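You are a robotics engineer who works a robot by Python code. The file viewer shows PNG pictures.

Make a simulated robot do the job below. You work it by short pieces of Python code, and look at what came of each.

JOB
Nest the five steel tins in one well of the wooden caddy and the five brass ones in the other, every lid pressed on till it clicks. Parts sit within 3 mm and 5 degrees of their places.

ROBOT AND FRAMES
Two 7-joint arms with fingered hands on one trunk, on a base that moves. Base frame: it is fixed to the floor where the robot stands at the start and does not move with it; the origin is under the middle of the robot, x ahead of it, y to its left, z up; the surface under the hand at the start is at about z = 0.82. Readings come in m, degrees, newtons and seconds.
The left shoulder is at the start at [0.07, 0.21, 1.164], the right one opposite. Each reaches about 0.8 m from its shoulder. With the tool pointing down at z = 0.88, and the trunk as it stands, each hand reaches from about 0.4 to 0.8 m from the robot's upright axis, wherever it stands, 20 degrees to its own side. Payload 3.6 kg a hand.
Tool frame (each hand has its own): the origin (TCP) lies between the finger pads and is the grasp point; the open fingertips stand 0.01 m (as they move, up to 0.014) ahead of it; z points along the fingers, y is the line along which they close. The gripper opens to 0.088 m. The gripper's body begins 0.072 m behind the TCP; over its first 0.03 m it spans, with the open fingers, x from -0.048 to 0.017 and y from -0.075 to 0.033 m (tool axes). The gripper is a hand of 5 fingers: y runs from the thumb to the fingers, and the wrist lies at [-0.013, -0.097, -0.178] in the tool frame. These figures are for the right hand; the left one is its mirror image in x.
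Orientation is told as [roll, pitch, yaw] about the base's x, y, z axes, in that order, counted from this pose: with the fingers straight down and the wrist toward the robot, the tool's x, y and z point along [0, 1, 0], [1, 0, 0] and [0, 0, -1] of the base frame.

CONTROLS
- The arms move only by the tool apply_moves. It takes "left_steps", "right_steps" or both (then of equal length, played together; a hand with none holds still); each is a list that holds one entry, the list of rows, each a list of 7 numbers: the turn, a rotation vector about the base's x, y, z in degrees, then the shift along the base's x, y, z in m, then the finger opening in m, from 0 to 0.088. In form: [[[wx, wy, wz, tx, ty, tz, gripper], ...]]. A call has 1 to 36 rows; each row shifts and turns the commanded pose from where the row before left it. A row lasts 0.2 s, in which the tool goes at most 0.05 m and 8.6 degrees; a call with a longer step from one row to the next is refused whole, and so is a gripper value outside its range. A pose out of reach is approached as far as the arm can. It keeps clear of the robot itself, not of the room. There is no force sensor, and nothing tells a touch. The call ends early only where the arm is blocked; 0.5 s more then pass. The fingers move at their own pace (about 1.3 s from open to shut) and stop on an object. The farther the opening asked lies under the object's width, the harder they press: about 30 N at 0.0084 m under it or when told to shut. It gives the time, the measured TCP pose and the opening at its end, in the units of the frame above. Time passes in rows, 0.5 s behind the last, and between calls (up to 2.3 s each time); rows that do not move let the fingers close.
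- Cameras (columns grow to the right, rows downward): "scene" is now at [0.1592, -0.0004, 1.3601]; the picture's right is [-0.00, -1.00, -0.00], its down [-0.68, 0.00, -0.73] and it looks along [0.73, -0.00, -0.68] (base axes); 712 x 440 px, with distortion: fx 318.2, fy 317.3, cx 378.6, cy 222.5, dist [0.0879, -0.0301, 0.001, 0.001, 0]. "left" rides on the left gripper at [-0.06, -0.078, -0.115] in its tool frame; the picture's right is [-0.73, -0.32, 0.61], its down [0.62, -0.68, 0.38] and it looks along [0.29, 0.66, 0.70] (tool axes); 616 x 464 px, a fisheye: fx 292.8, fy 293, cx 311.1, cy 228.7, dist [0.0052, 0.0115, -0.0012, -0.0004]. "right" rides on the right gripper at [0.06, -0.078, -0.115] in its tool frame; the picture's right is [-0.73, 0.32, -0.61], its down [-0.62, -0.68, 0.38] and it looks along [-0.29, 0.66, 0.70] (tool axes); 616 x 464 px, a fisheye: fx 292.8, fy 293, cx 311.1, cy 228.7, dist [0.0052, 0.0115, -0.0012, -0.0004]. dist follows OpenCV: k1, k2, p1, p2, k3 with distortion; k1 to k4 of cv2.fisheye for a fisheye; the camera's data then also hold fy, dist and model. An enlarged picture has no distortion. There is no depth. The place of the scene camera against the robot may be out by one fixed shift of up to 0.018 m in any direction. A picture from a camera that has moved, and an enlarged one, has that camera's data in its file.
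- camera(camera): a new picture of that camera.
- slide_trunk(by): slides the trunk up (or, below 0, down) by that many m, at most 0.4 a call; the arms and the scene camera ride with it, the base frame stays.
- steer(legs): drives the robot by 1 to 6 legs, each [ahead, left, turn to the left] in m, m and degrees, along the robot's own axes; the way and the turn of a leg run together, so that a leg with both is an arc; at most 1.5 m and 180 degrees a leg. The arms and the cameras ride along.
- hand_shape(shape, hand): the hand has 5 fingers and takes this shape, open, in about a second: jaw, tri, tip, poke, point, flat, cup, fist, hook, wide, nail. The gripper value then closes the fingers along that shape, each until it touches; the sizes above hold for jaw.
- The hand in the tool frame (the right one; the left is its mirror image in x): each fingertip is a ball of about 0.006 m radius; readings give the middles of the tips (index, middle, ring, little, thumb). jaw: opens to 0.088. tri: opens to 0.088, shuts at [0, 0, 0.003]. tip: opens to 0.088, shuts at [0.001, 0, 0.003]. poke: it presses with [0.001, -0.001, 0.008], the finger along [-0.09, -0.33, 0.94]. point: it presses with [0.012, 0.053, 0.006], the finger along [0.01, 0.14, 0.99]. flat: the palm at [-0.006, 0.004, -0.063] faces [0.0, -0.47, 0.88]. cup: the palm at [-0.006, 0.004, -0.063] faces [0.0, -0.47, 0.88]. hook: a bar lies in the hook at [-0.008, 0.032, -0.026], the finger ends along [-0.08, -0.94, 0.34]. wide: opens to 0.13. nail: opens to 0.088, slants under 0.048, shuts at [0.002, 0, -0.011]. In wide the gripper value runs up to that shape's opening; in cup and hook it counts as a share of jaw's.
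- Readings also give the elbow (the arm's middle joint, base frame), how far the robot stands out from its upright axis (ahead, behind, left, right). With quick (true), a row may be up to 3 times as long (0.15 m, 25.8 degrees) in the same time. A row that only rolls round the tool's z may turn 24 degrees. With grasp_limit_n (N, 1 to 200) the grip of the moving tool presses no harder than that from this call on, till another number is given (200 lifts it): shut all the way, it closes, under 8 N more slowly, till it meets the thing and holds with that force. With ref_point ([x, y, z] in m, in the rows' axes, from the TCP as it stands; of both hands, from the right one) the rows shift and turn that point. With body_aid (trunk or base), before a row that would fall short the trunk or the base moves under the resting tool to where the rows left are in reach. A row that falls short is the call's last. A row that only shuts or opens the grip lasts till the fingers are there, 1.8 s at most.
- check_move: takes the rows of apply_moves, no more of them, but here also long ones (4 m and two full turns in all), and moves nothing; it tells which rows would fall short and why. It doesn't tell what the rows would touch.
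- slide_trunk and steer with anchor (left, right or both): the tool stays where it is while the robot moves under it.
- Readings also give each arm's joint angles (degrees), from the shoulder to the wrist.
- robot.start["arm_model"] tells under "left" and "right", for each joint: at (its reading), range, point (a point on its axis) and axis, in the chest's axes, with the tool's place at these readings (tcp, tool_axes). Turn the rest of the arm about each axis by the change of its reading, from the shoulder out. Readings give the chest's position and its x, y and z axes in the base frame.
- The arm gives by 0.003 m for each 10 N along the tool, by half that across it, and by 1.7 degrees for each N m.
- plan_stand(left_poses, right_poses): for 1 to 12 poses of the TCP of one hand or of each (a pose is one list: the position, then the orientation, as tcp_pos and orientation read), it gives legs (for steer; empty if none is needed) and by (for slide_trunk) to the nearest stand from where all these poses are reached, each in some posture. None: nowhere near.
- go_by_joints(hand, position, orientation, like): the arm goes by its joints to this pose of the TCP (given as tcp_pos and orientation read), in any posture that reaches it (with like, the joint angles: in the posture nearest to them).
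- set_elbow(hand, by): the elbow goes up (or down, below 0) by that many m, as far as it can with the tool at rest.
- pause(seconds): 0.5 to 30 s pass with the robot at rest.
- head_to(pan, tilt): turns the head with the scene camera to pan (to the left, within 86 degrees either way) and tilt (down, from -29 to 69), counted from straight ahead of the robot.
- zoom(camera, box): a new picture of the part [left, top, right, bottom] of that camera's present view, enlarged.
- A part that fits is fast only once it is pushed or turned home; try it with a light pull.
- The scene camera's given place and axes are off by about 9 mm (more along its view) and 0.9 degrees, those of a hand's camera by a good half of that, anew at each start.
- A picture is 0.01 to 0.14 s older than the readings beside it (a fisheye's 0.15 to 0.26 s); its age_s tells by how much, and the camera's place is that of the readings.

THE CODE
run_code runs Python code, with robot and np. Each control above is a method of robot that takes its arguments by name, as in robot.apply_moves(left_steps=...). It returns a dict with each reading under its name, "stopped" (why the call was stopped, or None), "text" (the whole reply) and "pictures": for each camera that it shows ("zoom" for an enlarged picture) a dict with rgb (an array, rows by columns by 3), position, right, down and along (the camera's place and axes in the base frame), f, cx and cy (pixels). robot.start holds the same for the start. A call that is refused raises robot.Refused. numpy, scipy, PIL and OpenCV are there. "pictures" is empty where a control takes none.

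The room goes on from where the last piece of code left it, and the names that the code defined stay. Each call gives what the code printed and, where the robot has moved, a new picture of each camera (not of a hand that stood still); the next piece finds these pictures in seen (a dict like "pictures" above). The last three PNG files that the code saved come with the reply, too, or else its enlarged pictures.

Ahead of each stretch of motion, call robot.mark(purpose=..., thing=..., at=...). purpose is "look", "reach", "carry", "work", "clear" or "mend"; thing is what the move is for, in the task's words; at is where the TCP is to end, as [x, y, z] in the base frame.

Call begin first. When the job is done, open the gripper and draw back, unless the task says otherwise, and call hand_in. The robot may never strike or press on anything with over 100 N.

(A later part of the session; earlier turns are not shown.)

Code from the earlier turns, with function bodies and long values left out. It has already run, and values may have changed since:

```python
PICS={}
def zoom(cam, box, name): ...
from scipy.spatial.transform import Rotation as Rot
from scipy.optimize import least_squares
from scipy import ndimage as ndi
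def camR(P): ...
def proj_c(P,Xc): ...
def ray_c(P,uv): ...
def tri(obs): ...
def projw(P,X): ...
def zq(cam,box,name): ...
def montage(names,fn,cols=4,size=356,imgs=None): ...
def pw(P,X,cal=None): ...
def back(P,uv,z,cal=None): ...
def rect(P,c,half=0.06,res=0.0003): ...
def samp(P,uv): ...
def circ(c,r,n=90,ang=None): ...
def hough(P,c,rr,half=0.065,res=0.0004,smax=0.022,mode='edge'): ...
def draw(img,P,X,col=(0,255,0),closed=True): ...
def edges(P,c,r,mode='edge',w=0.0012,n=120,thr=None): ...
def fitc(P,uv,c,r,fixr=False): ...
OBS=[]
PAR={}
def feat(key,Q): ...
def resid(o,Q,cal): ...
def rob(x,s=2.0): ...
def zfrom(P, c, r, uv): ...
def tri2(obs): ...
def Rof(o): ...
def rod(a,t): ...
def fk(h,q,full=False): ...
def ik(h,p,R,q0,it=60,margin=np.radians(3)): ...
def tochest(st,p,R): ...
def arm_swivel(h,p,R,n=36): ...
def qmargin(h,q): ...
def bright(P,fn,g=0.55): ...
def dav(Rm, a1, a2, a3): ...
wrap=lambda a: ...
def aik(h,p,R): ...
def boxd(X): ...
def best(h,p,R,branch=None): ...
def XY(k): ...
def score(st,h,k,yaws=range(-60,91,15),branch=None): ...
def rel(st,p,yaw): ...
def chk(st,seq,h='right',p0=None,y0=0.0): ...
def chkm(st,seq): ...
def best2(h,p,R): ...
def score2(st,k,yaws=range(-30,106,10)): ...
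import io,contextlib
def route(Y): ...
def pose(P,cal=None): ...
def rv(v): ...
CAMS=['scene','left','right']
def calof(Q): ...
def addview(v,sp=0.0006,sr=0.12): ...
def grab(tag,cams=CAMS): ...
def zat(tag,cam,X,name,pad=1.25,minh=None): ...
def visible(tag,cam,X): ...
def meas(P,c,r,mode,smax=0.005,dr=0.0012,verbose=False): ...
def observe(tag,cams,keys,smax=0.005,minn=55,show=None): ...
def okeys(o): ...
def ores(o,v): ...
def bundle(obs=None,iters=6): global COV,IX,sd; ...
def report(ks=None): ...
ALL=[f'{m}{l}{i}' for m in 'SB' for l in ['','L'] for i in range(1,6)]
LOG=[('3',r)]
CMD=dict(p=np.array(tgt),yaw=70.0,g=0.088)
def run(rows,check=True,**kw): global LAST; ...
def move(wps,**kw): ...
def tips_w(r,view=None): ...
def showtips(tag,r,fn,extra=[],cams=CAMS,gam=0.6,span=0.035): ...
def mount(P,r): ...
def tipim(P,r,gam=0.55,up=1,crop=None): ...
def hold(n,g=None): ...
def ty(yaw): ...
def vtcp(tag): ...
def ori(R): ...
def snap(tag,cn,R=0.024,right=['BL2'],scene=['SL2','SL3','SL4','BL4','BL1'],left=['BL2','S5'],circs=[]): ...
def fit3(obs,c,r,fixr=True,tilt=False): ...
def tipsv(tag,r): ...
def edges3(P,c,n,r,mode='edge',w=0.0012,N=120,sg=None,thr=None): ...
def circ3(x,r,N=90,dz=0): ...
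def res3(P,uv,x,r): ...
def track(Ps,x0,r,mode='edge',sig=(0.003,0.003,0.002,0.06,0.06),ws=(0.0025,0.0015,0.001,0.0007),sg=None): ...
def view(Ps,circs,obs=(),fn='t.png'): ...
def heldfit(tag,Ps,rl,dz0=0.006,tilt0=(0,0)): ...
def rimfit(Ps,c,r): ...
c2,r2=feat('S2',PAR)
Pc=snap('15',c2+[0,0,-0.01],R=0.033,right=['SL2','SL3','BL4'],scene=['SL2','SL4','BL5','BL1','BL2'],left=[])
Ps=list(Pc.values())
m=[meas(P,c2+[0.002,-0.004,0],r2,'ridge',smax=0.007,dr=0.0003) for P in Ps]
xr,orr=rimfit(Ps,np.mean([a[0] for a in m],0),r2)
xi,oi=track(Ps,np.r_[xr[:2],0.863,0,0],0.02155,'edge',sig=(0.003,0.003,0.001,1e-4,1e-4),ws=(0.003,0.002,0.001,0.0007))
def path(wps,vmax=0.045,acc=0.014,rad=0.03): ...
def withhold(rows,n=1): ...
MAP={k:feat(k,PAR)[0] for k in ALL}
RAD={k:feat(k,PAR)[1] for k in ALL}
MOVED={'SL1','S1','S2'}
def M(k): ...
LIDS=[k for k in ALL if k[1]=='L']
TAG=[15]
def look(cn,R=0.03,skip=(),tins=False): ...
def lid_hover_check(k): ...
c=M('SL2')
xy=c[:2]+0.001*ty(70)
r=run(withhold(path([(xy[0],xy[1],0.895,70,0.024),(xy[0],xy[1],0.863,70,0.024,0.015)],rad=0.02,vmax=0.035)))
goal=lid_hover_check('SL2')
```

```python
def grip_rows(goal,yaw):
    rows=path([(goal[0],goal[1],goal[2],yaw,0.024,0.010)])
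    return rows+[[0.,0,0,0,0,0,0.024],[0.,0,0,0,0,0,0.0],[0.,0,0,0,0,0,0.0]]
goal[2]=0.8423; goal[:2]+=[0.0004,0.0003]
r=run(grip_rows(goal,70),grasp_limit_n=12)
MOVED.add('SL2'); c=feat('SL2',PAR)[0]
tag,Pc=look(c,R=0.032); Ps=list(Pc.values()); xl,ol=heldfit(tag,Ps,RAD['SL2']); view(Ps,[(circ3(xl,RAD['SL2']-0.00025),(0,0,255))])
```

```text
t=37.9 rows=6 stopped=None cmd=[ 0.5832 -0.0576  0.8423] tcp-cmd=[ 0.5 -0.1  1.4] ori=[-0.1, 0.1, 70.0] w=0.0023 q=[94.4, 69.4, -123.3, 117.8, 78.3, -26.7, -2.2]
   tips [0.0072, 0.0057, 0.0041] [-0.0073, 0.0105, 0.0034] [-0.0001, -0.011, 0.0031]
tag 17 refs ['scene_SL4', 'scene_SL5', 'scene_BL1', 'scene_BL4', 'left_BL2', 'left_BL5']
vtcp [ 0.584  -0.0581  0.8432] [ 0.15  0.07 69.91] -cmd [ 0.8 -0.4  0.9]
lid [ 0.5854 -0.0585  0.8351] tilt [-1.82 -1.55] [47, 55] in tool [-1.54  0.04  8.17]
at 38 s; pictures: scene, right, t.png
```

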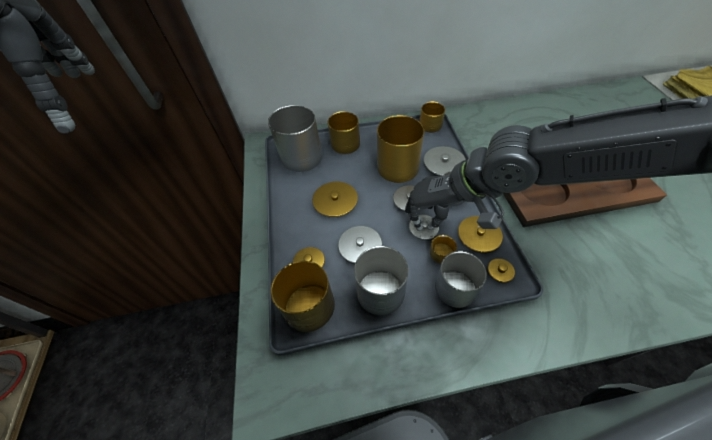

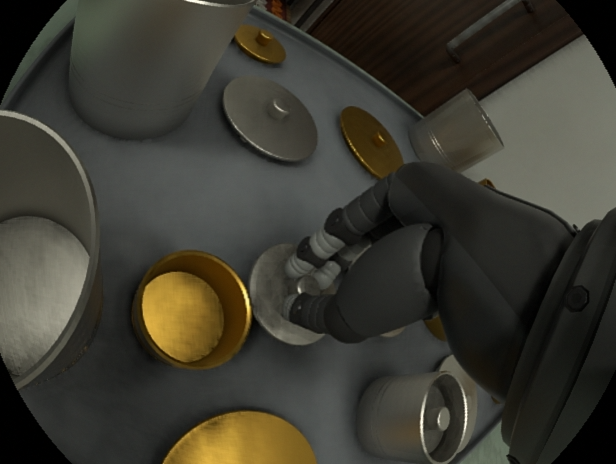

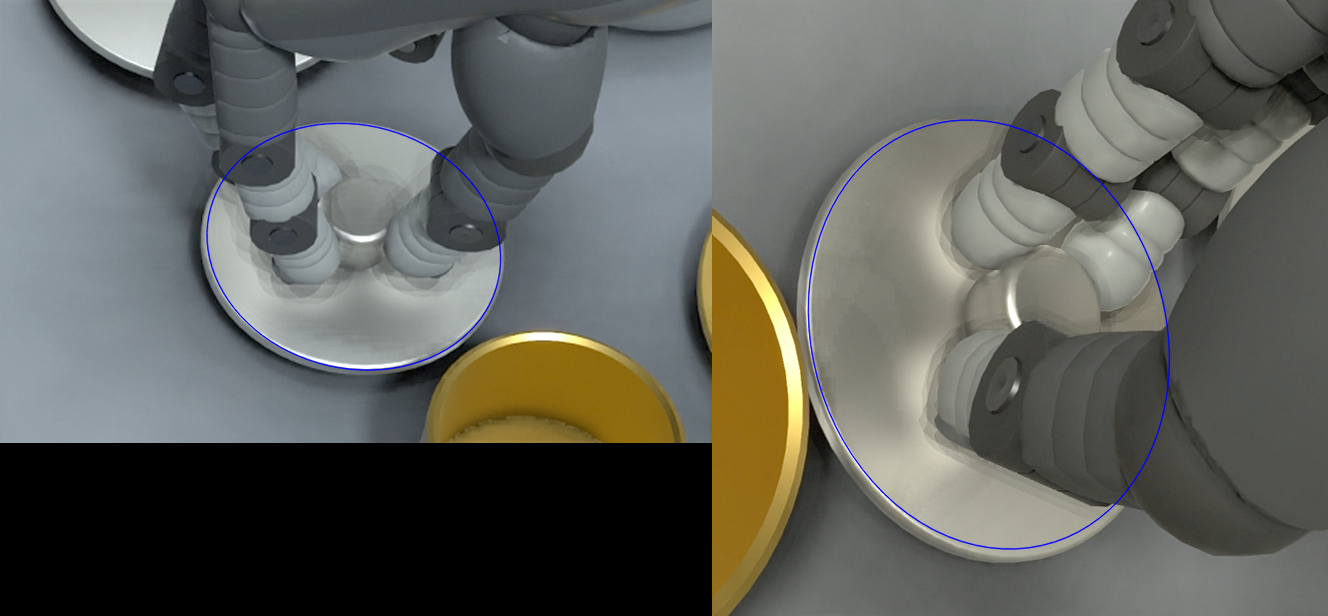

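```python
def visible(tag,cam,X):
    P0=PICS[f'{tag}_{cam}']; R,p=pose(P0); Xc=(X-p)@R; uv=pw(P0,X); H,W=P0['rgb'].shape[:2]
    ok=(uv[:,0]>2)&(uv[:,0]<W-2)&(uv[:,1]>2)&(uv[:,1]<H-2)&(Xc[:,2]/np.linalg.norm(Xc,axis=1)>np.cos(np.radians(64)))
    return ok.mean()
def side(P,uv,x):
    R,p=pose(P); X=back(P,uv,x[2]); u=X[:,:2]-x[:2]; u/=np.linalg.norm(u,axis=1,keepdims=True); v=p[:2]-x[:2]
    return u@v/np.linalg.norm(v)
def tracklid(Ps,x0,r,sig=(0.002,0.002,0.0007,0.04,0.04),ws=(0.002,0.0012,0.0008,0.0006),near=True):
    x=np.array(x0,float); x0=x.copy(); sig=np.array(sig)
    for w in ws:
        ob=[]
        for P in Ps:
            n=[x[3],x[4],1]
            if near:
                a=edges3(P,x[:3],n,r-0.0003,'ridge',w,sg=2.5,thr=0.4)
                if len(a): ob.append((P,a[side(P,a,x)>0.25],r-0.0003))
            b=edges3(P,x[:3],n,r,'any',w,thr=1.0)
            if len(b): ob.append((P,b[side(P,b,x)<0.0],r))
        ob=[o for o in ob if len(o[1])>3]
        def f(y):
            e=np.concatenate([res3(P,uv,y,q) for P,uv,q in ob]); s=max(0.15,w*150)
            return np.r_[np.sign(e)*np.sqrt(np.log1p((e/s)**2))*0.5,(y-x0)/sig]
        x=least_squares(f,x,x_scale=[0.001]*3+[0.01]*2).x
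    return x,[(P,uv[np.abs(res3(P,uv,x,q))<0.3]) for P,uv,q in ob]
def heldfit(tag,Ps,rl,dz0=0.0058):
    pt,Rt=vtcp(tag)
    xl,ol=tracklid(Ps,np.r_[pt+Rt@[-0.0008,-0.0007,dz0],0,0],rl)
    print('lid',xl[:3],'tilt',np.degrees(xl[3:]).round(2),[len(o[1]) for o in ol],'in tool',(Rt.T@(xl[:3]-pt)*1000).round(2))
    return xl,ol
def over_check(lid,tin,h=None):
    c=M(tin); tag,Pc=look(c+[0,0,0.004 if h is None else h/2],R=RAD[tin]+0.008+(h or 0)*0.12); Ps=list(Pc.values()); c=M(tin)
    xl,ol=heldfit(tag,Ps,RAD[lid]); xr,orr=rimfit(Ps,c,RAD[tin]); print('lid-rim',((xl-xr)[:3]*1000).round(2))
    cs=[(circ3(xl,RAD[lid]),(0,0,255)),(circ3(xr,RAD[tin]),(0,255,255))]
    if h: cs.append((circ3(xl,RAD[lid],dz=-h+0.0005),(0,255,0))); print('bottom-rim',((circ3(xl,0,1,dz=-h)[0]-xr[:3])*1000).round(2))
    view(Ps,cs,ol+orr); return tag,Pc,xl,xr
xl,ol=heldfit(tag,Ps,RAD['SL2'])
c=M('S2'); p=CMD['p']
robot.mark(purpose='carry',thing='lid of the second steel tin',at=[float(c[0]),float(c[1]),0.883])
xy=c[:2]+[-0.0008,0.0]
r=run(withhold(path([(p[0],p[1],0.908,70,0.0,0.02),(xy[0],xy[1],0.908,70,0.0,0.03),(xy[0],xy[1],0.897,70,0,0.01)],rad=[0.025,0.008])))
tag,Pc,xl,xr=over_check('SL2','S2')
```

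```text
lid [ 0.5846 -0.0594  0.8365] tilt [-0.66 -0.76] [15, 18, 49, 18] in tool [-0.99 -1.05  6.78]
t=40.5 rows=10 stopped=None cmd=[ 0.6631 -0.1257  0.897 ] tcp-cmd=[-1.3  0.5 -1.3] ori=[-0.1, 0.1, 70.0] w=0.0035 q=[97.1, 73.8, -114.9, 101.6, 111.1, -39.8, -37.9]
   tips [0.007, 0.0062, 0.0035] [-0.0097, 0.0097, 0.0037] [0.0012, -0.0093, 0.0024]
tag 18 refs ['right_SL3', 'right_SL4', 'right_BL4', 'scene_SL3', 'scene_SL4', 'scene_BL1', 'scene_BL4', 'left_BL2', 'left_BL5']
vtcp [ 0.6624 -0.1248  0.8968] [ 0.11  0.14 69.92] -cmd [-0.7  0.9 -0.2]
lid [ 0.6644 -0.1248  0.8907] tilt [ 0.94 -1.77] [50, 30, 47, 14] in tool [-1.92  0.67  6.06]
rim [ 0.6637 -0.1258  0.8764] [48, 47] vs map [-0.2 -0.1  0.1]
lid-rim [ 0.72  0.98 14.34]
at 41 s; pictures: scene, right, t.png
```

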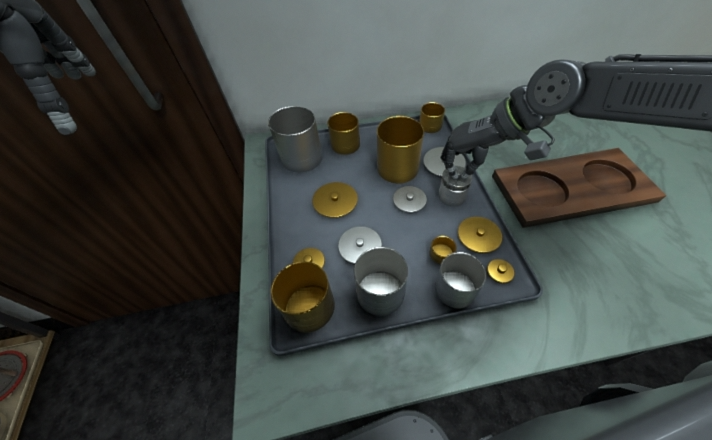

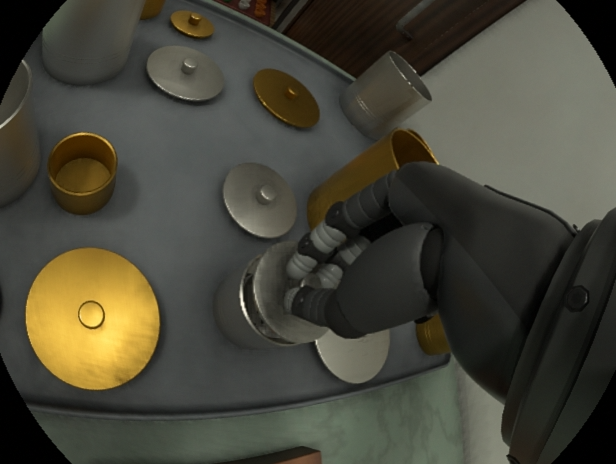

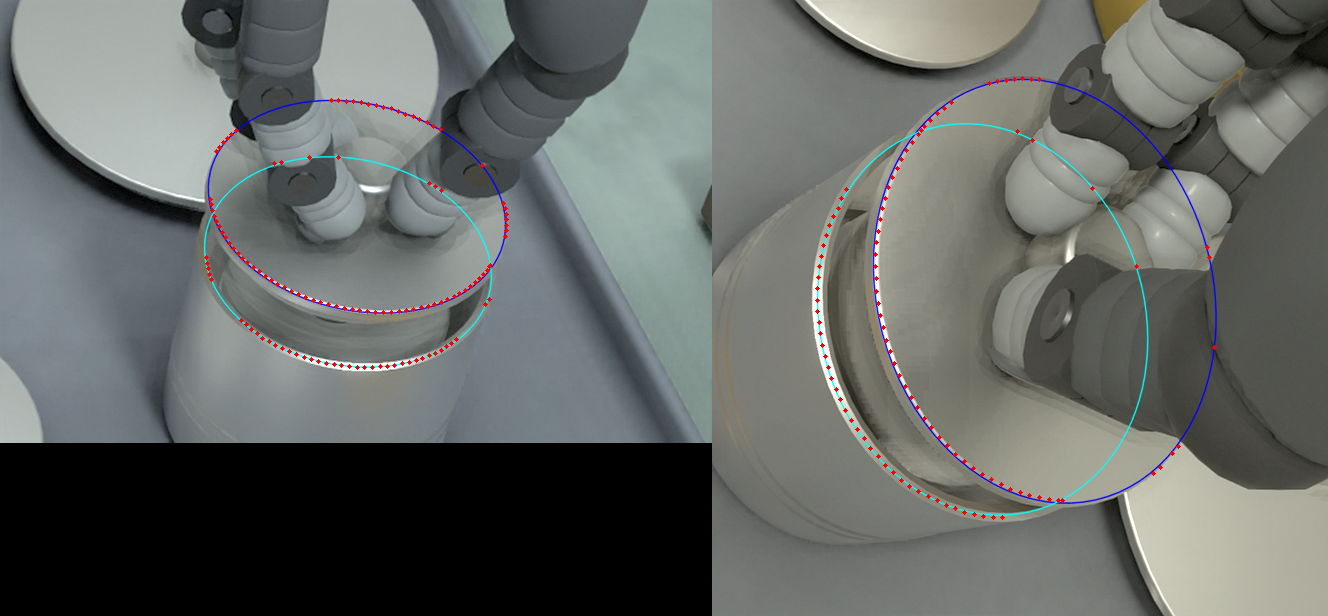

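```python
def press(xl,xr,name,over=0.006,lift=0.015):
    d=(xl-xr)[:3]; p=CMD['p']; xy=p[:2]-d[:2]; zs=p[2]-(d[2]-0.002); yaw=CMD['yaw']
    robot.mark(purpose='work',thing=name,at=[float(xy[0]),float(xy[1]),float(zs)])
    rows=path([(xy[0],xy[1],p[2]-0.003,yaw,0.0,0.004),(xy[0],xy[1],zs-over,yaw,0.0,0.005)],rad=0.001)+hold(2,0.0)
    p0=CMD['p'].copy(); CMD['p']=np.r_[xy,zs-over]
    rows+=path([(xy[0],xy[1],zs+lift,yaw,0.0,0.008)])+hold(1,0.0); CMD['p']=p0
    r=run(rows); return zs
def lifted_check(lid,h):
    pt=CMD['p']; tag,Pc=look(pt+[0,0,-0.008-h/2],R=RAD[lid]+0.006+h*0.15); Ps=list(Pc.values())
    xl,ol=heldfit(tag,Ps,RAD[lid]); view(Ps,[(circ3(xl,RAD[lid],dz=-h+0.0005),(0,255,0))]); return tag,Pc,xl
HH={i:0.0285+0.0185*(i-1) for i in range(1,6)}
zs=press(xl,xr,'lid of the second steel tin')
tag,Pc,xl=lifted_check('SL2',HH[2])
```

```text
t=42.9 rows=10 stopped=None cmd=[ 0.6623 -0.1267  0.8997] tcp-cmd=[-0.2  0.1  0.7] ori=[-0.1, 0.0, 70.0] w=0.0033 q=[96.6, 74.3, -113.6, 101.9, 110.8, -40.6, -37.7]
   tips [0.007, 0.0062, 0.0035] [-0.0098, 0.011, 0.0043] [-0.0018, -0.008, 0.0028]
tag 19 refs ['right_SL3', 'right_SL4', 'right_BL4', 'scene_SL3', 'scene_SL4', 'scene_BL1', 'scene_BL4', 'left_BL2', 'left_BL5']
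vtcp [ 0.6616 -0.1262  0.8998] [ 0.1   0.16 69.94] -cmd [-0.8  0.5  0.2]
lid [ 0.6646 -0.1261  0.8938] tilt [-0.49  0.19] [51, 24, 48, 16] in tool [-2.88  1.1   5.99]
at 43 s; pictures: scene, right, t.png
```

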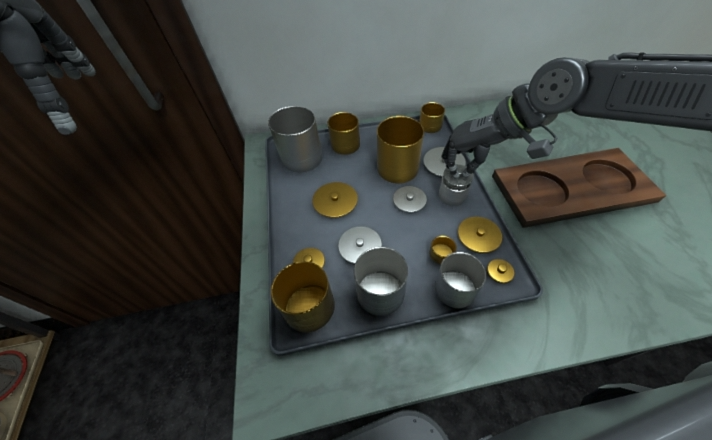

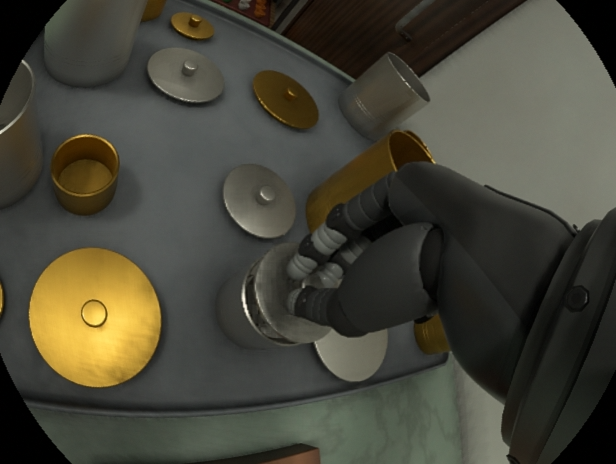

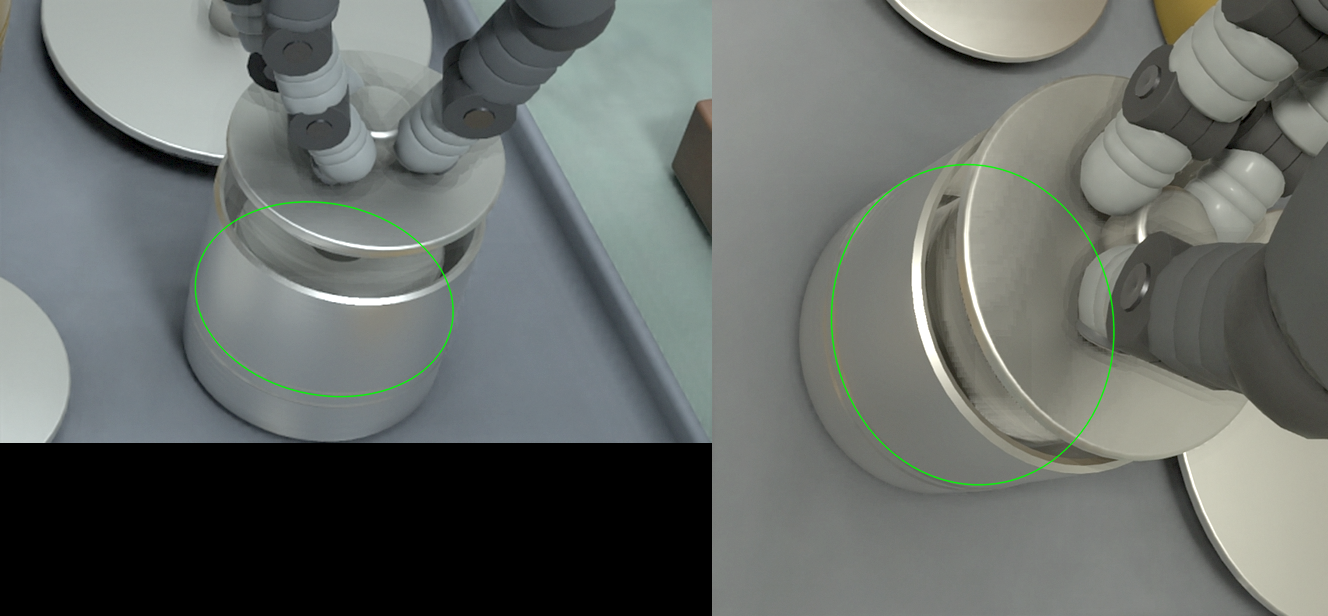

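```python
Ps=list(Pc.values()); xr,orr=rimfit(Ps,M('S2'),RAD['S2']); MAP['S2']=xr[:3].copy(); print((xl-xr)[:3]*1000)
def press(xl,xr,name,over=0.009,purpose='work'):
    d=(xl-xr)[:3]; p=CMD['p']; xy=p[:2]-d[:2]; zs=p[2]-(d[2]-0.002); yaw=CMD['yaw']
    robot.mark(purpose=purpose,thing=name,at=[float(xy[0]),float(xy[1]),float(zs)])
    rows=path([(xy[0],xy[1],p[2]-0.003,yaw,0.0,0.005),(xy[0],xy[1],zs-over,yaw,0.0,0.005)],rad=0.001)+hold(1,0.0)
    r=run(rows); print('seat z',zs); return zs
def pressed_check(lid,tin):
    c=M(tin); tag,Pc=look(c+[0,0,-0.008],R=RAD[lid]+0.004); Ps=list(Pc.values())
    xl,ol=heldfit(tag,Ps,RAD[lid],0.0055); print('lid-rim',((xl[:3]-c)*1000).round(2)); view(Ps,[]); return tag,Pc,xl
zs=press(xl,xr,'lid of the second steel tin')
tag,Pc,xl=pressed_check('SL2','S2')
```

```text
rim [ 0.6654 -0.1265  0.8763] [47, 47] vs map [ 1.6 -0.8  0. ]
[-0.8067  0.376  17.5229]
t=44.2 rows=6 stopped=None cmd=[ 0.6632 -0.1271  0.8751] tcp-cmd=[-0.4  1.3  8.9] ori=[-0.2, 0.1, 69.9] w=0.0037 q=[96.7, 72.6, -117.0, 100.2, 112.5, -37.3, -40.0]
   tips [0.0064, 0.0056, 0.0041] [-0.0103, 0.0099, 0.0033] [-0.0029, -0.0089, 0.0032]
seat z 0.8841387156444702
tag 20 refs ['right_SL4', 'right_BL4', 'scene_SL3', 'scene_SL4', 'scene_BL1', 'scene_BL4', 'left_BL2', 'left_BL5']
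vtcp [ 0.6629 -0.1257  0.8841] [-0.19 -0.07 69.92] -cmd [-0.3  1.4  9. ]
lid [ 0.6663 -0.1259  0.8779] tilt [-0.31  0.46] [33, 33, 49, 8] in tool [-3.28  0.94  6.25]
lid-rim [0.86 0.57 1.55]
at 44 s; pictures: scene, right, t.png
```

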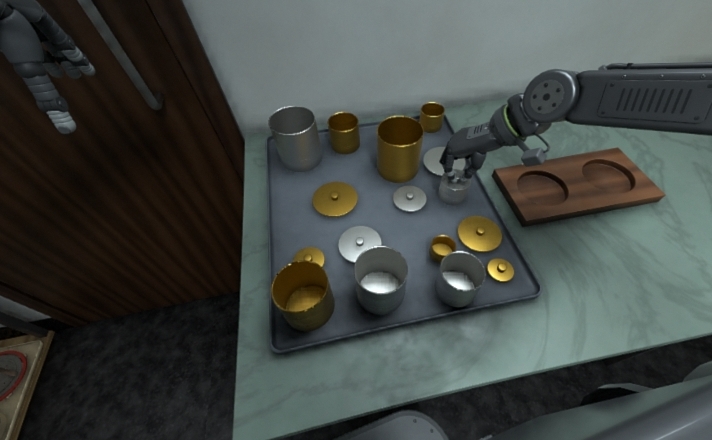

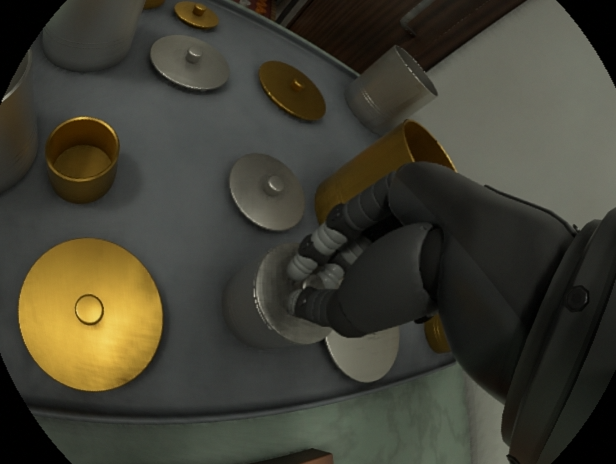

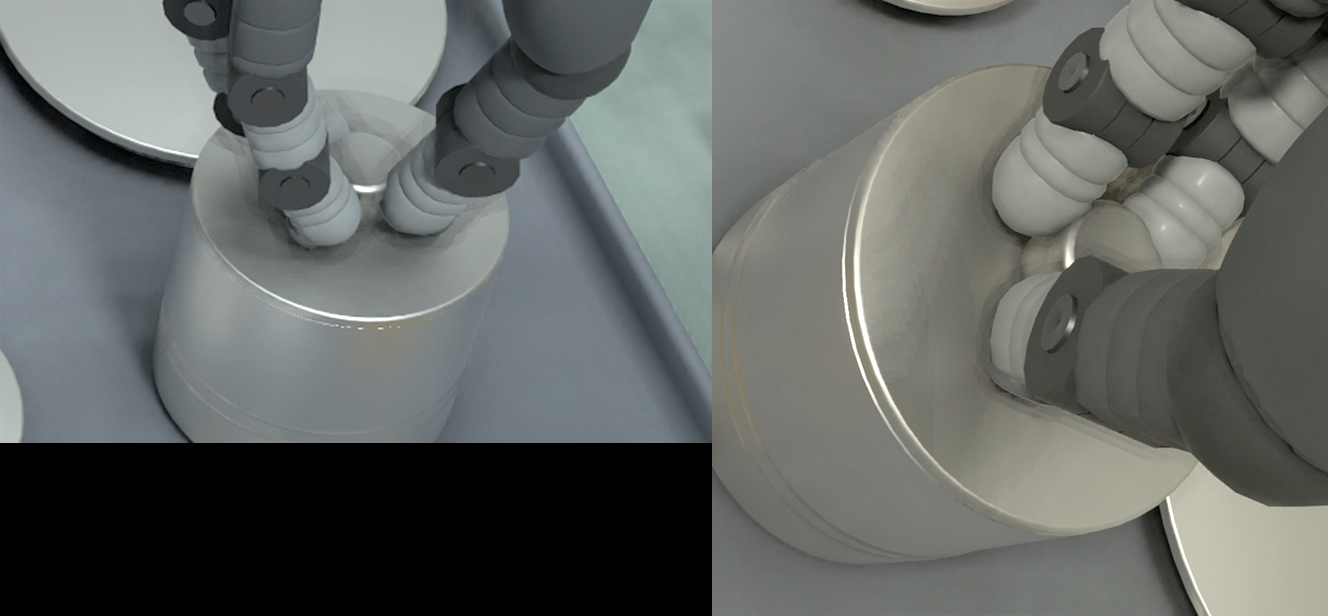

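```python
def pull(zs,name,lift=0.015,**kw):
    p=CMD['p']; robot.mark(purpose='work',thing=name,at=[float(p[0]),float(p[1]),float(zs+lift)])
    return run(path([(p[0],p[1],zs+lift,CMD['yaw'],0.0,0.008)])+hold(1,0.0),**kw)
r=pull(zs,'lid of the second steel tin')
tag,Pc,xl=lifted_check('SL2',HH[2])
```

```text
t=45.7 rows=5 stopped=None cmd=[ 0.6632 -0.1271  0.8991] tcp-cmd=[-0.5 -0.1  0.6] ori=[0.0, 0.0, 69.9] w=0.0029 q=[98.5, 74.0, -115.6, 101.5, 111.7, -40.3, -38.3]
   tips [0.0064, 0.0056, 0.0041] [-0.0084, 0.0111, 0.004] [-0.0004, -0.0083, 0.0027]
tag 21 refs ['right_SL3', 'right_SL4', 'right_BL4', 'scene_SL3', 'scene_SL4', 'scene_SL5', 'scene_BL1', 'scene_BL4', 'left_BL2', 'left_BL5']
vtcp [ 0.6637 -0.1269  0.8999] [ 0.11  0.13 69.91] -cmd [0.6 0.2 0.7]
lid [ 0.6657 -0.1265  0.8934] tilt [ 0.33 -1.43] [9, 21, 25, 12] in tool [-1.71  1.02  6.45]
at 46 s; pictures: scene, right, t.png
```

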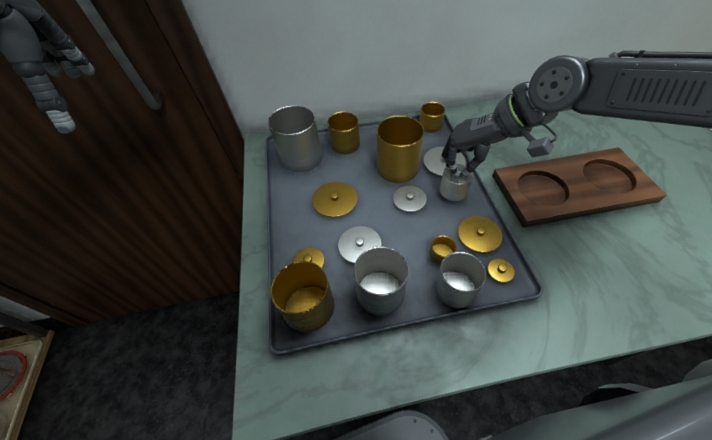

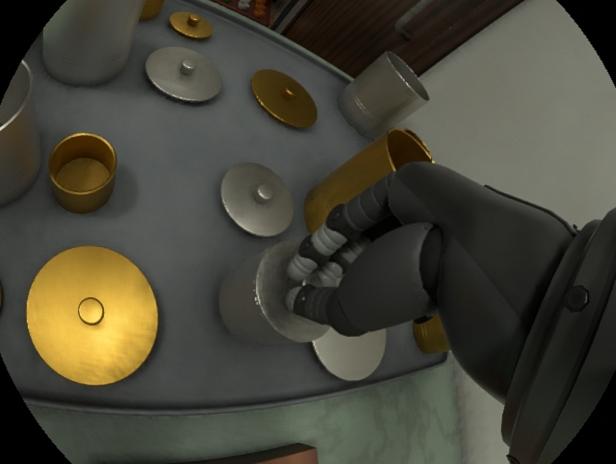

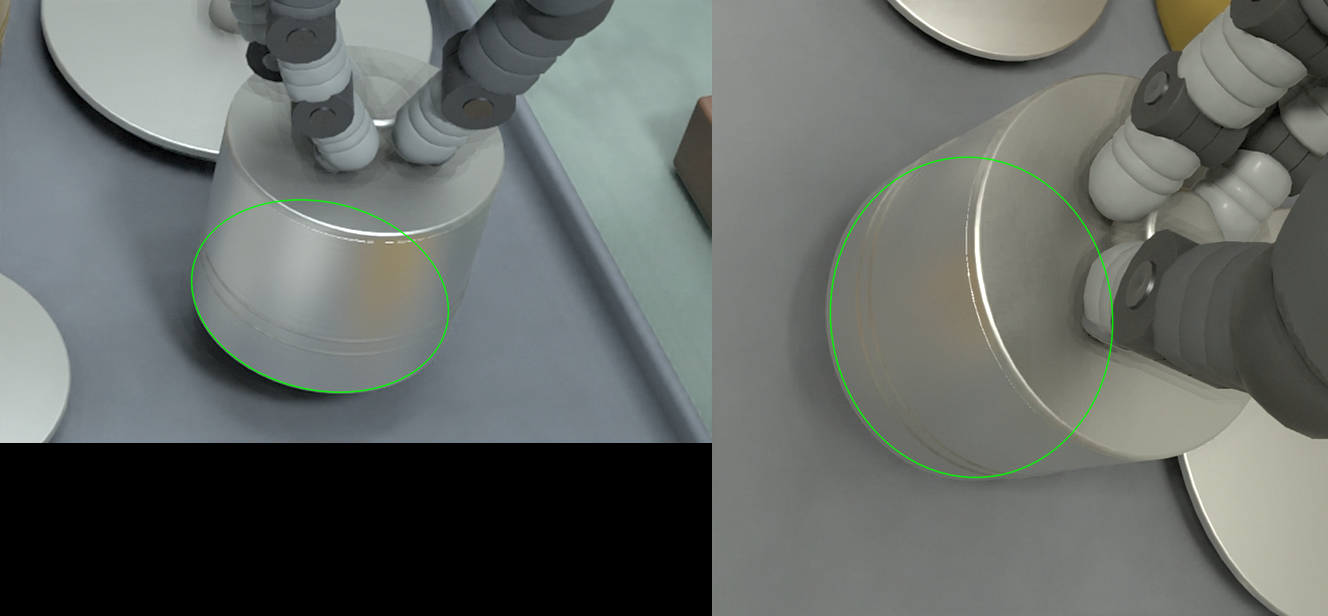

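```python
def tx(yaw): return np.array([-np.sin(np.radians(yaw)),np.cos(np.radians(yaw))])
def inhand(yaw,o): return o[0]*tx(yaw)+o[1]*ty(yaw)
c=M('S3'); p=CMD['p']; yaw=102; xy=c[:2]-inhand(yaw,(-0.002,0.001))
robot.mark(purpose='carry',thing='second steel tin',at=[float(xy[0]),float(xy[1]),0.888])
r=run(withhold(path([(p[0]-0.02,p[1],0.968,72,0.0,0.03),(xy[0],xy[1],0.968,yaw,0.0,0.035),(xy[0],xy[1],0.958,yaw,0,0.01)],rad=[0.04,0.008],acc=0.011)))
tag,Pc,xl,xr=over_check('SL2','S3',HH[2])
```

```text
t=48.5 rows=11 stopped=None cmd=[ 0.4598 -0.0982  0.958 ] tcp-cmd=[ 0.1 -1.4  0.6] ori=[0.3, 0.1, 101.8] w=0.0032 q=[101.0, 91.5, -107.1, 139.1, 110.1, -57.7, -44.2]
   tips [0.0064, 0.0056, 0.0041] [-0.0084, 0.0111, 0.004] [0.0003, -0.0073, 0.0031]
tag 22 refs ['right_SL3', 'right_BL1', 'scene_SL3', 'scene_SL4', 'scene_SL5', 'scene_BL1', 'left_BL2', 'left_BL5']
vtcp [ 0.4598 -0.0993  0.9601] [  0.16   0.08 101.76] -cmd [-0.1 -1.1  2.1]
lid [ 0.4605 -0.0974  0.9541] tilt [ 0.73 -1.67] [7, 19, 26, 16] in tool [-1.14  1.66  5.97]
rim [ 0.4616 -0.097   0.8949] [30, 47] vs map [-0.1 -0.4  0.5]
lid-rim [-1.11 -0.42 59.17]
bottom-rim [-1.71  0.94 12.19]
at 48 s; pictures: scene, right, t.png
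```

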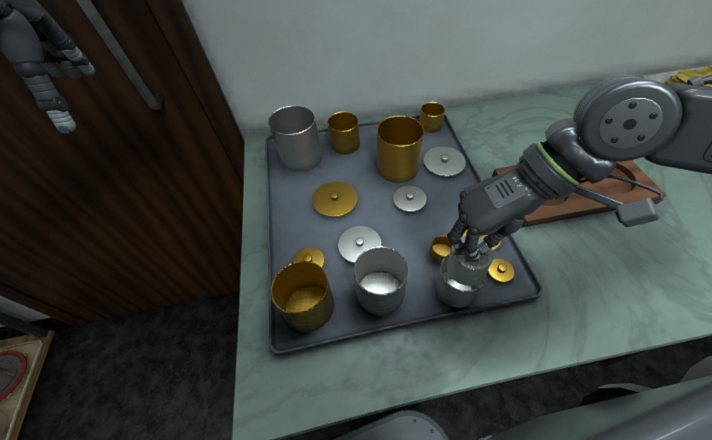

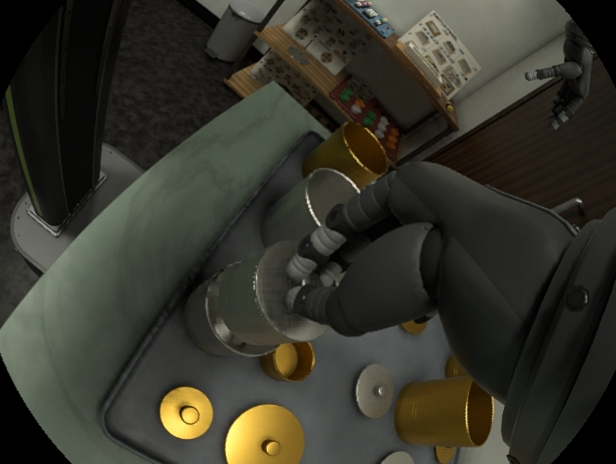

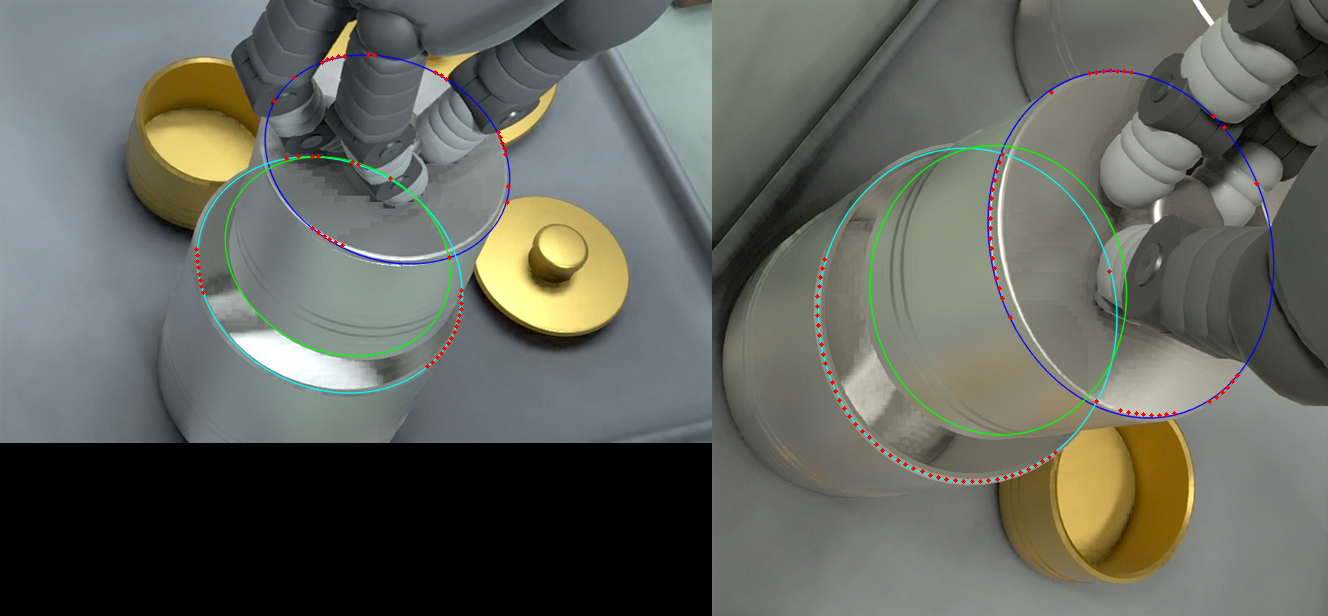

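```python
def edgesS(P,x,r,dz,mode,w,sg,N=120):
    n=np.array([x[3],x[4],1.0]); n/=np.linalg.norm(n); a=np.cross([0,1,0],n); a/=np.linalg.norm(a); b=np.cross(n,a); c=x[:3]+n*dz
    ang=np.linspace(0,2*np.pi,N,endpoint=False); dr=np.arange(-w-0.0012,w+0.0012+1e-9,0.0001)
    D=np.cos(ang)[:,None]*a+np.sin(ang)[:,None]*b; X=c+(r+dr)[None,:,None]*D[:,None,:]
    I=samp(P,pw(P,X.reshape(-1,3)).reshape(N,len(dr),2)); bad=np.isnan(I).any((1,2)); I=np.nan_to_num(I).mean(2)
    S=np.abs(ndi.gaussian_filter1d(I,sg,axis=1,order=1)) if mode=='any' else -ndi.gaussian_filter1d(I,sg,axis=1,order=2,mode='nearest')
    S=S[:,12:-12]; d=dr[12:-12]; j=S.argmax(1); ok=(~bad)&(j>0)&(j<len(d)-1); i=np.where(ok)[0]; j=j[i]
    p,q,e=S[i,j-1],S[i,j],S[i,j+1]; o=0.5*(p-e)/(p-2*q+e-1e-12)
    v=pose(P)[1][:2]-c[:2]; sd_=D[i,:2]@v/np.linalg.norm(v)
    return pw(P,c+(r+d[j]+o*0.0001)[:,None]*D[i]) if len(i) else np.zeros((0,2)),q,sd_
def resd(P,uv,x,r,dz):
    n=np.array([x[3],x[4],1.0]); n/=np.linalg.norm(n); y=x.copy(); y[:3]=x[:3]+n*dz; return res3(P,uv,y,r)
def tracklid(Ps,x0,r,h=None,sig=(0.002,0.002,0.0007,0.04,0.04),ws=(0.003,0.002,0.0012,0.0008,0.0006),near=True):
    x=np.array(x0,float); x0=x.copy(); sig=np.array(sig)
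    for it,w in enumerate(ws):
        ob=[]
        for P in Ps:
            if near:
                a,q,s=edgesS(P,x,r-0.0003,0,'ridge',w,3.0); k=s>0.25
                if k.any(): k&=q>max(0.4,0.3*np.percentile(q[k],90)); ob.append((P,a[k],r-0.0003,0))
            if it>0 or not near:
                a,q,s=edgesS(P,x,r,0,'any',w,1.5); k=(s<0.0)&(q>1.0); ob.append((P,a[k],r,0))
            if h and it>0:
                a,q,s=edgesS(P,x,r,-h+0.0005,'any',w*1.5,2.0); k=(s>0.15)&(q>0.5); ob.append((P,a[k],r,-h+0.0005))
        ob=[o for o in ob if len(o[1])>3]
        def f(y):
            e=np.concatenate([resd(P,uv,y,q,dz) for P,uv,q,dz in ob]); s=max(0.15,w*150)
            return np.r_[np.sign(e)*np.sqrt(np.log1p((e/s)**2))*0.5,(y-x0)/sig]
        x=least_squares(f,x,x_scale=[0.001]*3+[0.01]*2).x
    return x,[(P,uv[np.abs(resd(P,uv,x,q,dz))<0.3]) for P,uv,q,dz in ob]
def heldfit(tag,Ps,rl,dz0=0.006,h=None):
    pt,Rt=vtcp(tag)
    xl,ol=tracklid(Ps,np.r_[pt+Rt@[-0.0018,0.0003,dz0],0,0],rl,h)
    print('lid',xl[:3],'tilt',np.degrees(xl[3:]).round(2),[len(o[1]) for o in ol],'in tool',(Rt.T@(xl[:3]-pt)*1000).round(2))
    return xl,ol
def over_fit(tag,Pc,lid,tin,h=None):
    Ps=list(Pc.values()); c=M(tin)
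    xl,ol=heldfit(tag,Ps,RAD[lid],h=h); xr,orr=rimfit(Ps,c,RAD[tin]); print('lid-rim',((xl-xr)[:3]*1000).round(2))
    cs=[(circ3(xl,RAD[lid]),(0,0,255)),(circ3(xr,RAD[tin]),(0,255,255))]
    if h: cs.append((circ3(xl,RAD[lid],dz=-h+0.0005),(0,255,0))); print('bottom-rim',((circ3(xl,0,1,dz=-h)[0]-xr[:3])*1000).round(2))
    view(Ps,cs,ol+orr); return xl,xr
def over_check(lid,tin,h=None):
    c=M(tin); tag,Pc=look(c+[0,0,0.004 if h is None else h/2],R=RAD[tin]+0.008+(h or 0)*0.12)
    return (tag,Pc)+over_fit(tag,Pc,lid,tin,h)
def lifted_check(lid,h):
    pt=CMD['p']; tag,Pc=look(pt+[0,0,-0.008-h/2],R=RAD[lid]+0.006+h*0.15); Ps=list(Pc.values())
    xl,ol=heldfit(tag,Ps,RAD[lid],h=h); view(Ps,[(circ3(xl,RAD[lid],dz=-h+0.0005),(0,255,0))]); return tag,Pc,xl
xl,xr=over_fit(tag,Pc,'SL2','S3',HH[2])
```

```text
lid [ 0.4612 -0.0968  0.9536] tilt [3.29 0.87] [41, 22, 43, 27, 18, 28] in tool [-1.89  2.16  6.44]
rim [ 0.4616 -0.097   0.8949] [30, 47] vs map [-0.1 -0.4  0.5]
lid-rim [-0.48  0.22 58.7 ]
bottom-rim [-3.17 -0.49 11.78]
at 48 s; pictures: t.png
```

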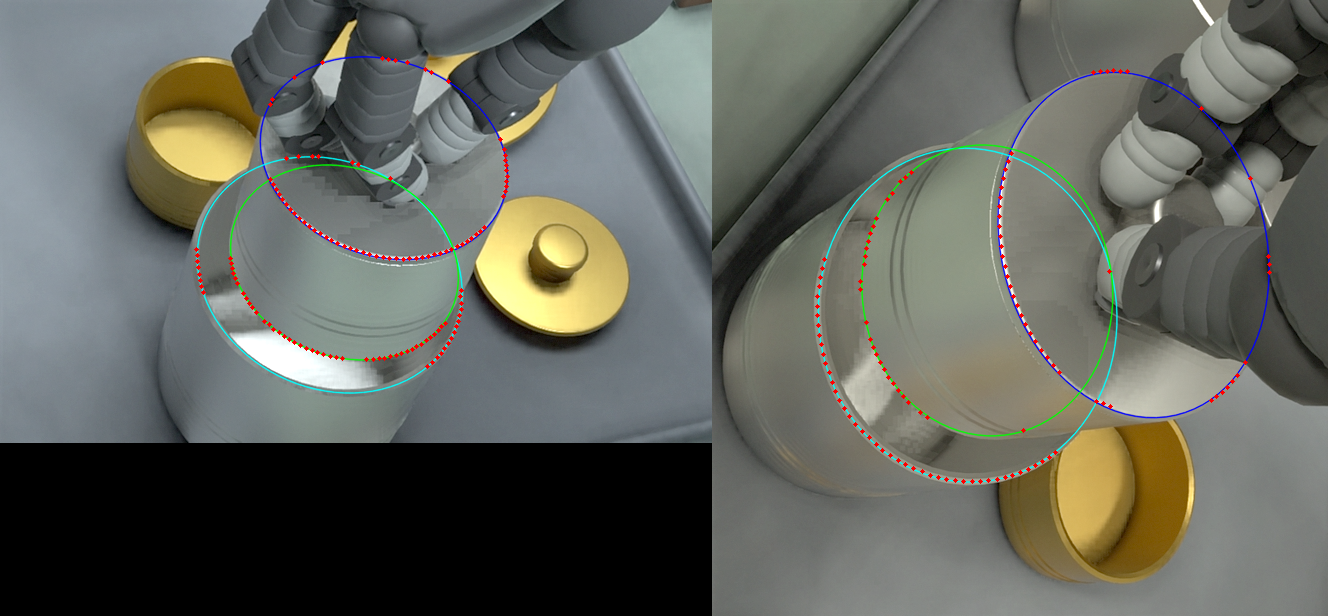

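```python
CMD['tilt']=np.zeros(2)
def Rcmd(yaw,t): return rv(np.r_[t,0.0])@Rof([0,0,yaw])
def path(wps,vmax=0.045,acc=0.014,rad=0.03):
    """wps: (x,y,z,yaw,g[,vcap[,tilt]])"""
    P=[np.r_[CMD['p'],CMD['yaw'],wps[0][4],vmax,CMD['tilt']]]
    for w in wps: P.append(np.r_[w[:5],w[5] if len(w)>5 and w[5] else vmax,w[6] if len(w)>6 else P[-1][6:8]].astype(float))
    D=[P[0].copy()]; D[0][5]=P[1][5]
    def seg(a,b,v,g):
        n=max(2,int(np.linalg.norm(b[:3]-a[:3])/0.0005)+int(abs(b[3]-a[3])*2)+1)
        for t in np.linspace(0,1,n)[1:]: x=a+(b-a)*t; x[5]=v; x[4]=g; D.append(x)
    cur=P[0]
    for i in range(1,len(P)):
        if i<len(P)-1:
            l1=np.linalg.norm(P[i][:3]-P[i-1][:3]); l2=np.linalg.norm(P[i+1][:3]-P[i][:3])
            rr=rad[i-1] if hasattr(rad,'__len__') else rad
            a=P[i]+(P[i-1]-P[i])*min(rr/max(l1,1e-9),0.5); b=P[i]+(P[i+1]-P[i])*min(rr/max(l2,1e-9),0.5)
            seg(cur,a,P[i][5],P[i][4])
            for t in np.linspace(0,1,40)[1:]:
                x=(1-t)**2*a+2*t*(1-t)*P[i]+t*t*b; x[5]=P[i][5]*(1-t)+P[i+1][5]*t; x[4]=P[i][4]; D.append(x)
            cur=b
        else: seg(cur,P[i],P[i][5],P[i][4])
    D=np.array(D); d=np.diff(D,axis=0); dl=np.linalg.norm(d[:,:3],axis=1)
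    ds=np.maximum(np.maximum(dl,(np.abs(d[:,3])/7.8+np.degrees(np.linalg.norm(d[:,6:8],axis=1))/3.0)*D[1:,5]),1e-9)
    v=D[:,5].copy(); v[0]=v[-1]=min(0.004,v.min())
    for i in range(1,len(v)): v[i]=min(v[i],np.sqrt(v[i-1]**2+2*acc*ds[i-1]))
    for i in range(len(v)-2,-1,-1): v[i]=min(v[i],np.sqrt(v[i+1]**2+2*acc*ds[i]))
    T=np.r_[0,np.cumsum(ds/((v[1:]+v[:-1])/2))]; n=max(1,int(np.ceil(T[-1]-1e-6))); tt=np.linspace(0,T[-1],n+1)
    S=np.stack([np.interp(tt,T,D[:,j]) for j in range(8)],1); G=D[np.minimum(np.searchsorted(T,tt),len(D)-1),4]
    Rs=[Rcmd(s[3],s[6:8]) for s in S]
    return [[*map(float,Rot.from_matrix(Rs[i+1]@Rs[i].T).as_rotvec(degrees=True)),*map(float,S[i+1,:3]-S[i,:3]),float(G[i+1])] for i in range(n)]
def advance(rows):
    R=Rcmd(CMD['yaw'],CMD['tilt']); A=np.array(rows)
    for a in A: R=Rot.from_rotvec(a[:3],degrees=True).as_matrix()@R
    n=-R[:,2]; ax=np.cross([0,0,1],n); s=np.linalg.norm(ax); t=ax[:2]*(np.arcsin(s)/s if s>1e-9 else 1)
    CMD['tilt']=t; CMD['yaw']=float(ori(rv(np.r_[-t,0])@R)[2]); CMD['p']=CMD['p']+A[:,3:6].sum(0); CMD['g']=float(A[-1,6])
def chain(*fs):
    keep=dict(CMD); rows=[]
    for f in fs: a=f(); rows+=a; advance(a)
    CMD.update(keep); return rows
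def run(rows,check=True,**kw):
    assert len(rows)<=36,len(rows)
    if check:
        t=robot.check_move(right_steps=[rows])['text'].split('\n')[0]
        if 'every row' not in t: print('NOT RUN:',t); raise RuntimeError(t)
    r=robot.apply_moves(right_steps=[rows],**kw); advance(rows)
    global LAST; LAST=r; LOG.append((dict(CMD),r))
    print(f"t={r['time']} rows={len(rows)} stopped={r['stopped']} cmd={CMD['p']} tilt={np.degrees(CMD['tilt']).round(1)} tcp-cmd={((np.array(r['right_tcp_pos'])-CMD['p'])*1000).round(1)} ori={r['right_orientation']} w={r['right_width']} q={r['right_joint angles']}")
    print('   tips',r['right_fingertips'][0],r['right_fingertips'][1],r['right_fingertips'][4])
    if r['stopped']: print(r['text'])
    return r
def lower_in(xl,xr,name,depth=0.0123,over=0.0005,gain=0.9,h=None):
    p=CMD['p'].copy(); yaw=CMD['yaw']; w=gain*np.array([xl[4],-xl[3]]); t=CMD['tilt']+w
    top=xl[:3]+np.cross(np.r_[w,0],[0,0,-0.006]); rest=(1-gain)*np.array(xl[3:5])*(h or 0)
    d=top-xr[:3]; xy=p[:2]-d[:2]+rest*0.7; zs=p[2]-(d[2]+depth)
    robot.mark(purpose='carry',thing=name,at=[float(xy[0]),float(xy[1]),float(zs)])
    rows=path([(xy[0],xy[1],p[2]-0.006,yaw,0.0,0.006,t),(xy[0],xy[1],zs+0.010,yaw,0.0,0.016),(xy[0],xy[1],zs-over,yaw,0.0,0.005)],rad=0.003)+hold(1,0.0)
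    return run(rows)
def inner_check(lid,tin,tag=None,Pc=None,zdrop=0.0123):
    c=M(tin)
    if tag is None: tag,Pc=look(c+[0,0,-0.008],R=RAD[tin]+0.005)
    Ps=list(Pc.values()); xr,orr=rimfit(Ps,c,RAD[tin])
    xi,oi=tracklid(Ps,np.r_[xr[:2],xr[2]-zdrop,0,0],RAD[lid],sig=(0.003,0.003,0.0007,0.01,0.01),near=False)
    print('inner-rim',((xi-xr)[:3]*1000).round(2),np.degrees(xi[3:]).round(1),[len(o[1]) for o in oi])
    view(Ps,[(circ3(xi,RAD[lid]),(0,0,255)),(circ3(xi,0.007,dz=0.01),(0,0,255)),(circ3(xr,RAD[tin]),(0,255,255))],oi); return tag,Pc,xi,xr
r=lower_in(xl,xr,'second steel tin',h=HH[2])
tag,Pc,xi,xr=inner_check('SL2','S3')
```

```text
t=50.2 rows=8 stopped=None cmd=[ 0.4602 -0.0985  0.8865] tilt=[ 0.8 -3. ] tcp-cmd=[0.5 2.3 2.3] ori=[-2.9, -0.2, 101.8] w=0.0023 q=[90.8, 89.3, -113.9, 137.4, 97.9, -44.1, -48.1]
   tips [0.0064, 0.0056, 0.0041] [-0.0084, 0.0111, 0.004] [-0.0006, -0.0076, 0.0029]
tag 23 refs ['right_BL1', 'scene_SL3', 'scene_SL4', 'scene_SL5', 'scene_BL1', 'left_BL2', 'left_BL5']
vtcp [ 0.4599 -0.0974  0.8902] [ -2.88  -0.12 101.75] -cmd [-0.3  1.1  3.7]
rim [ 0.4617 -0.0969  0.8948] [46, 50] vs map [-0.  -0.3  0.4]
inner-rim [  0.78   2.57 -11.63] [0.1 0.2] [11, 19]
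at 50 s; pictures: scene, right, t.png
```

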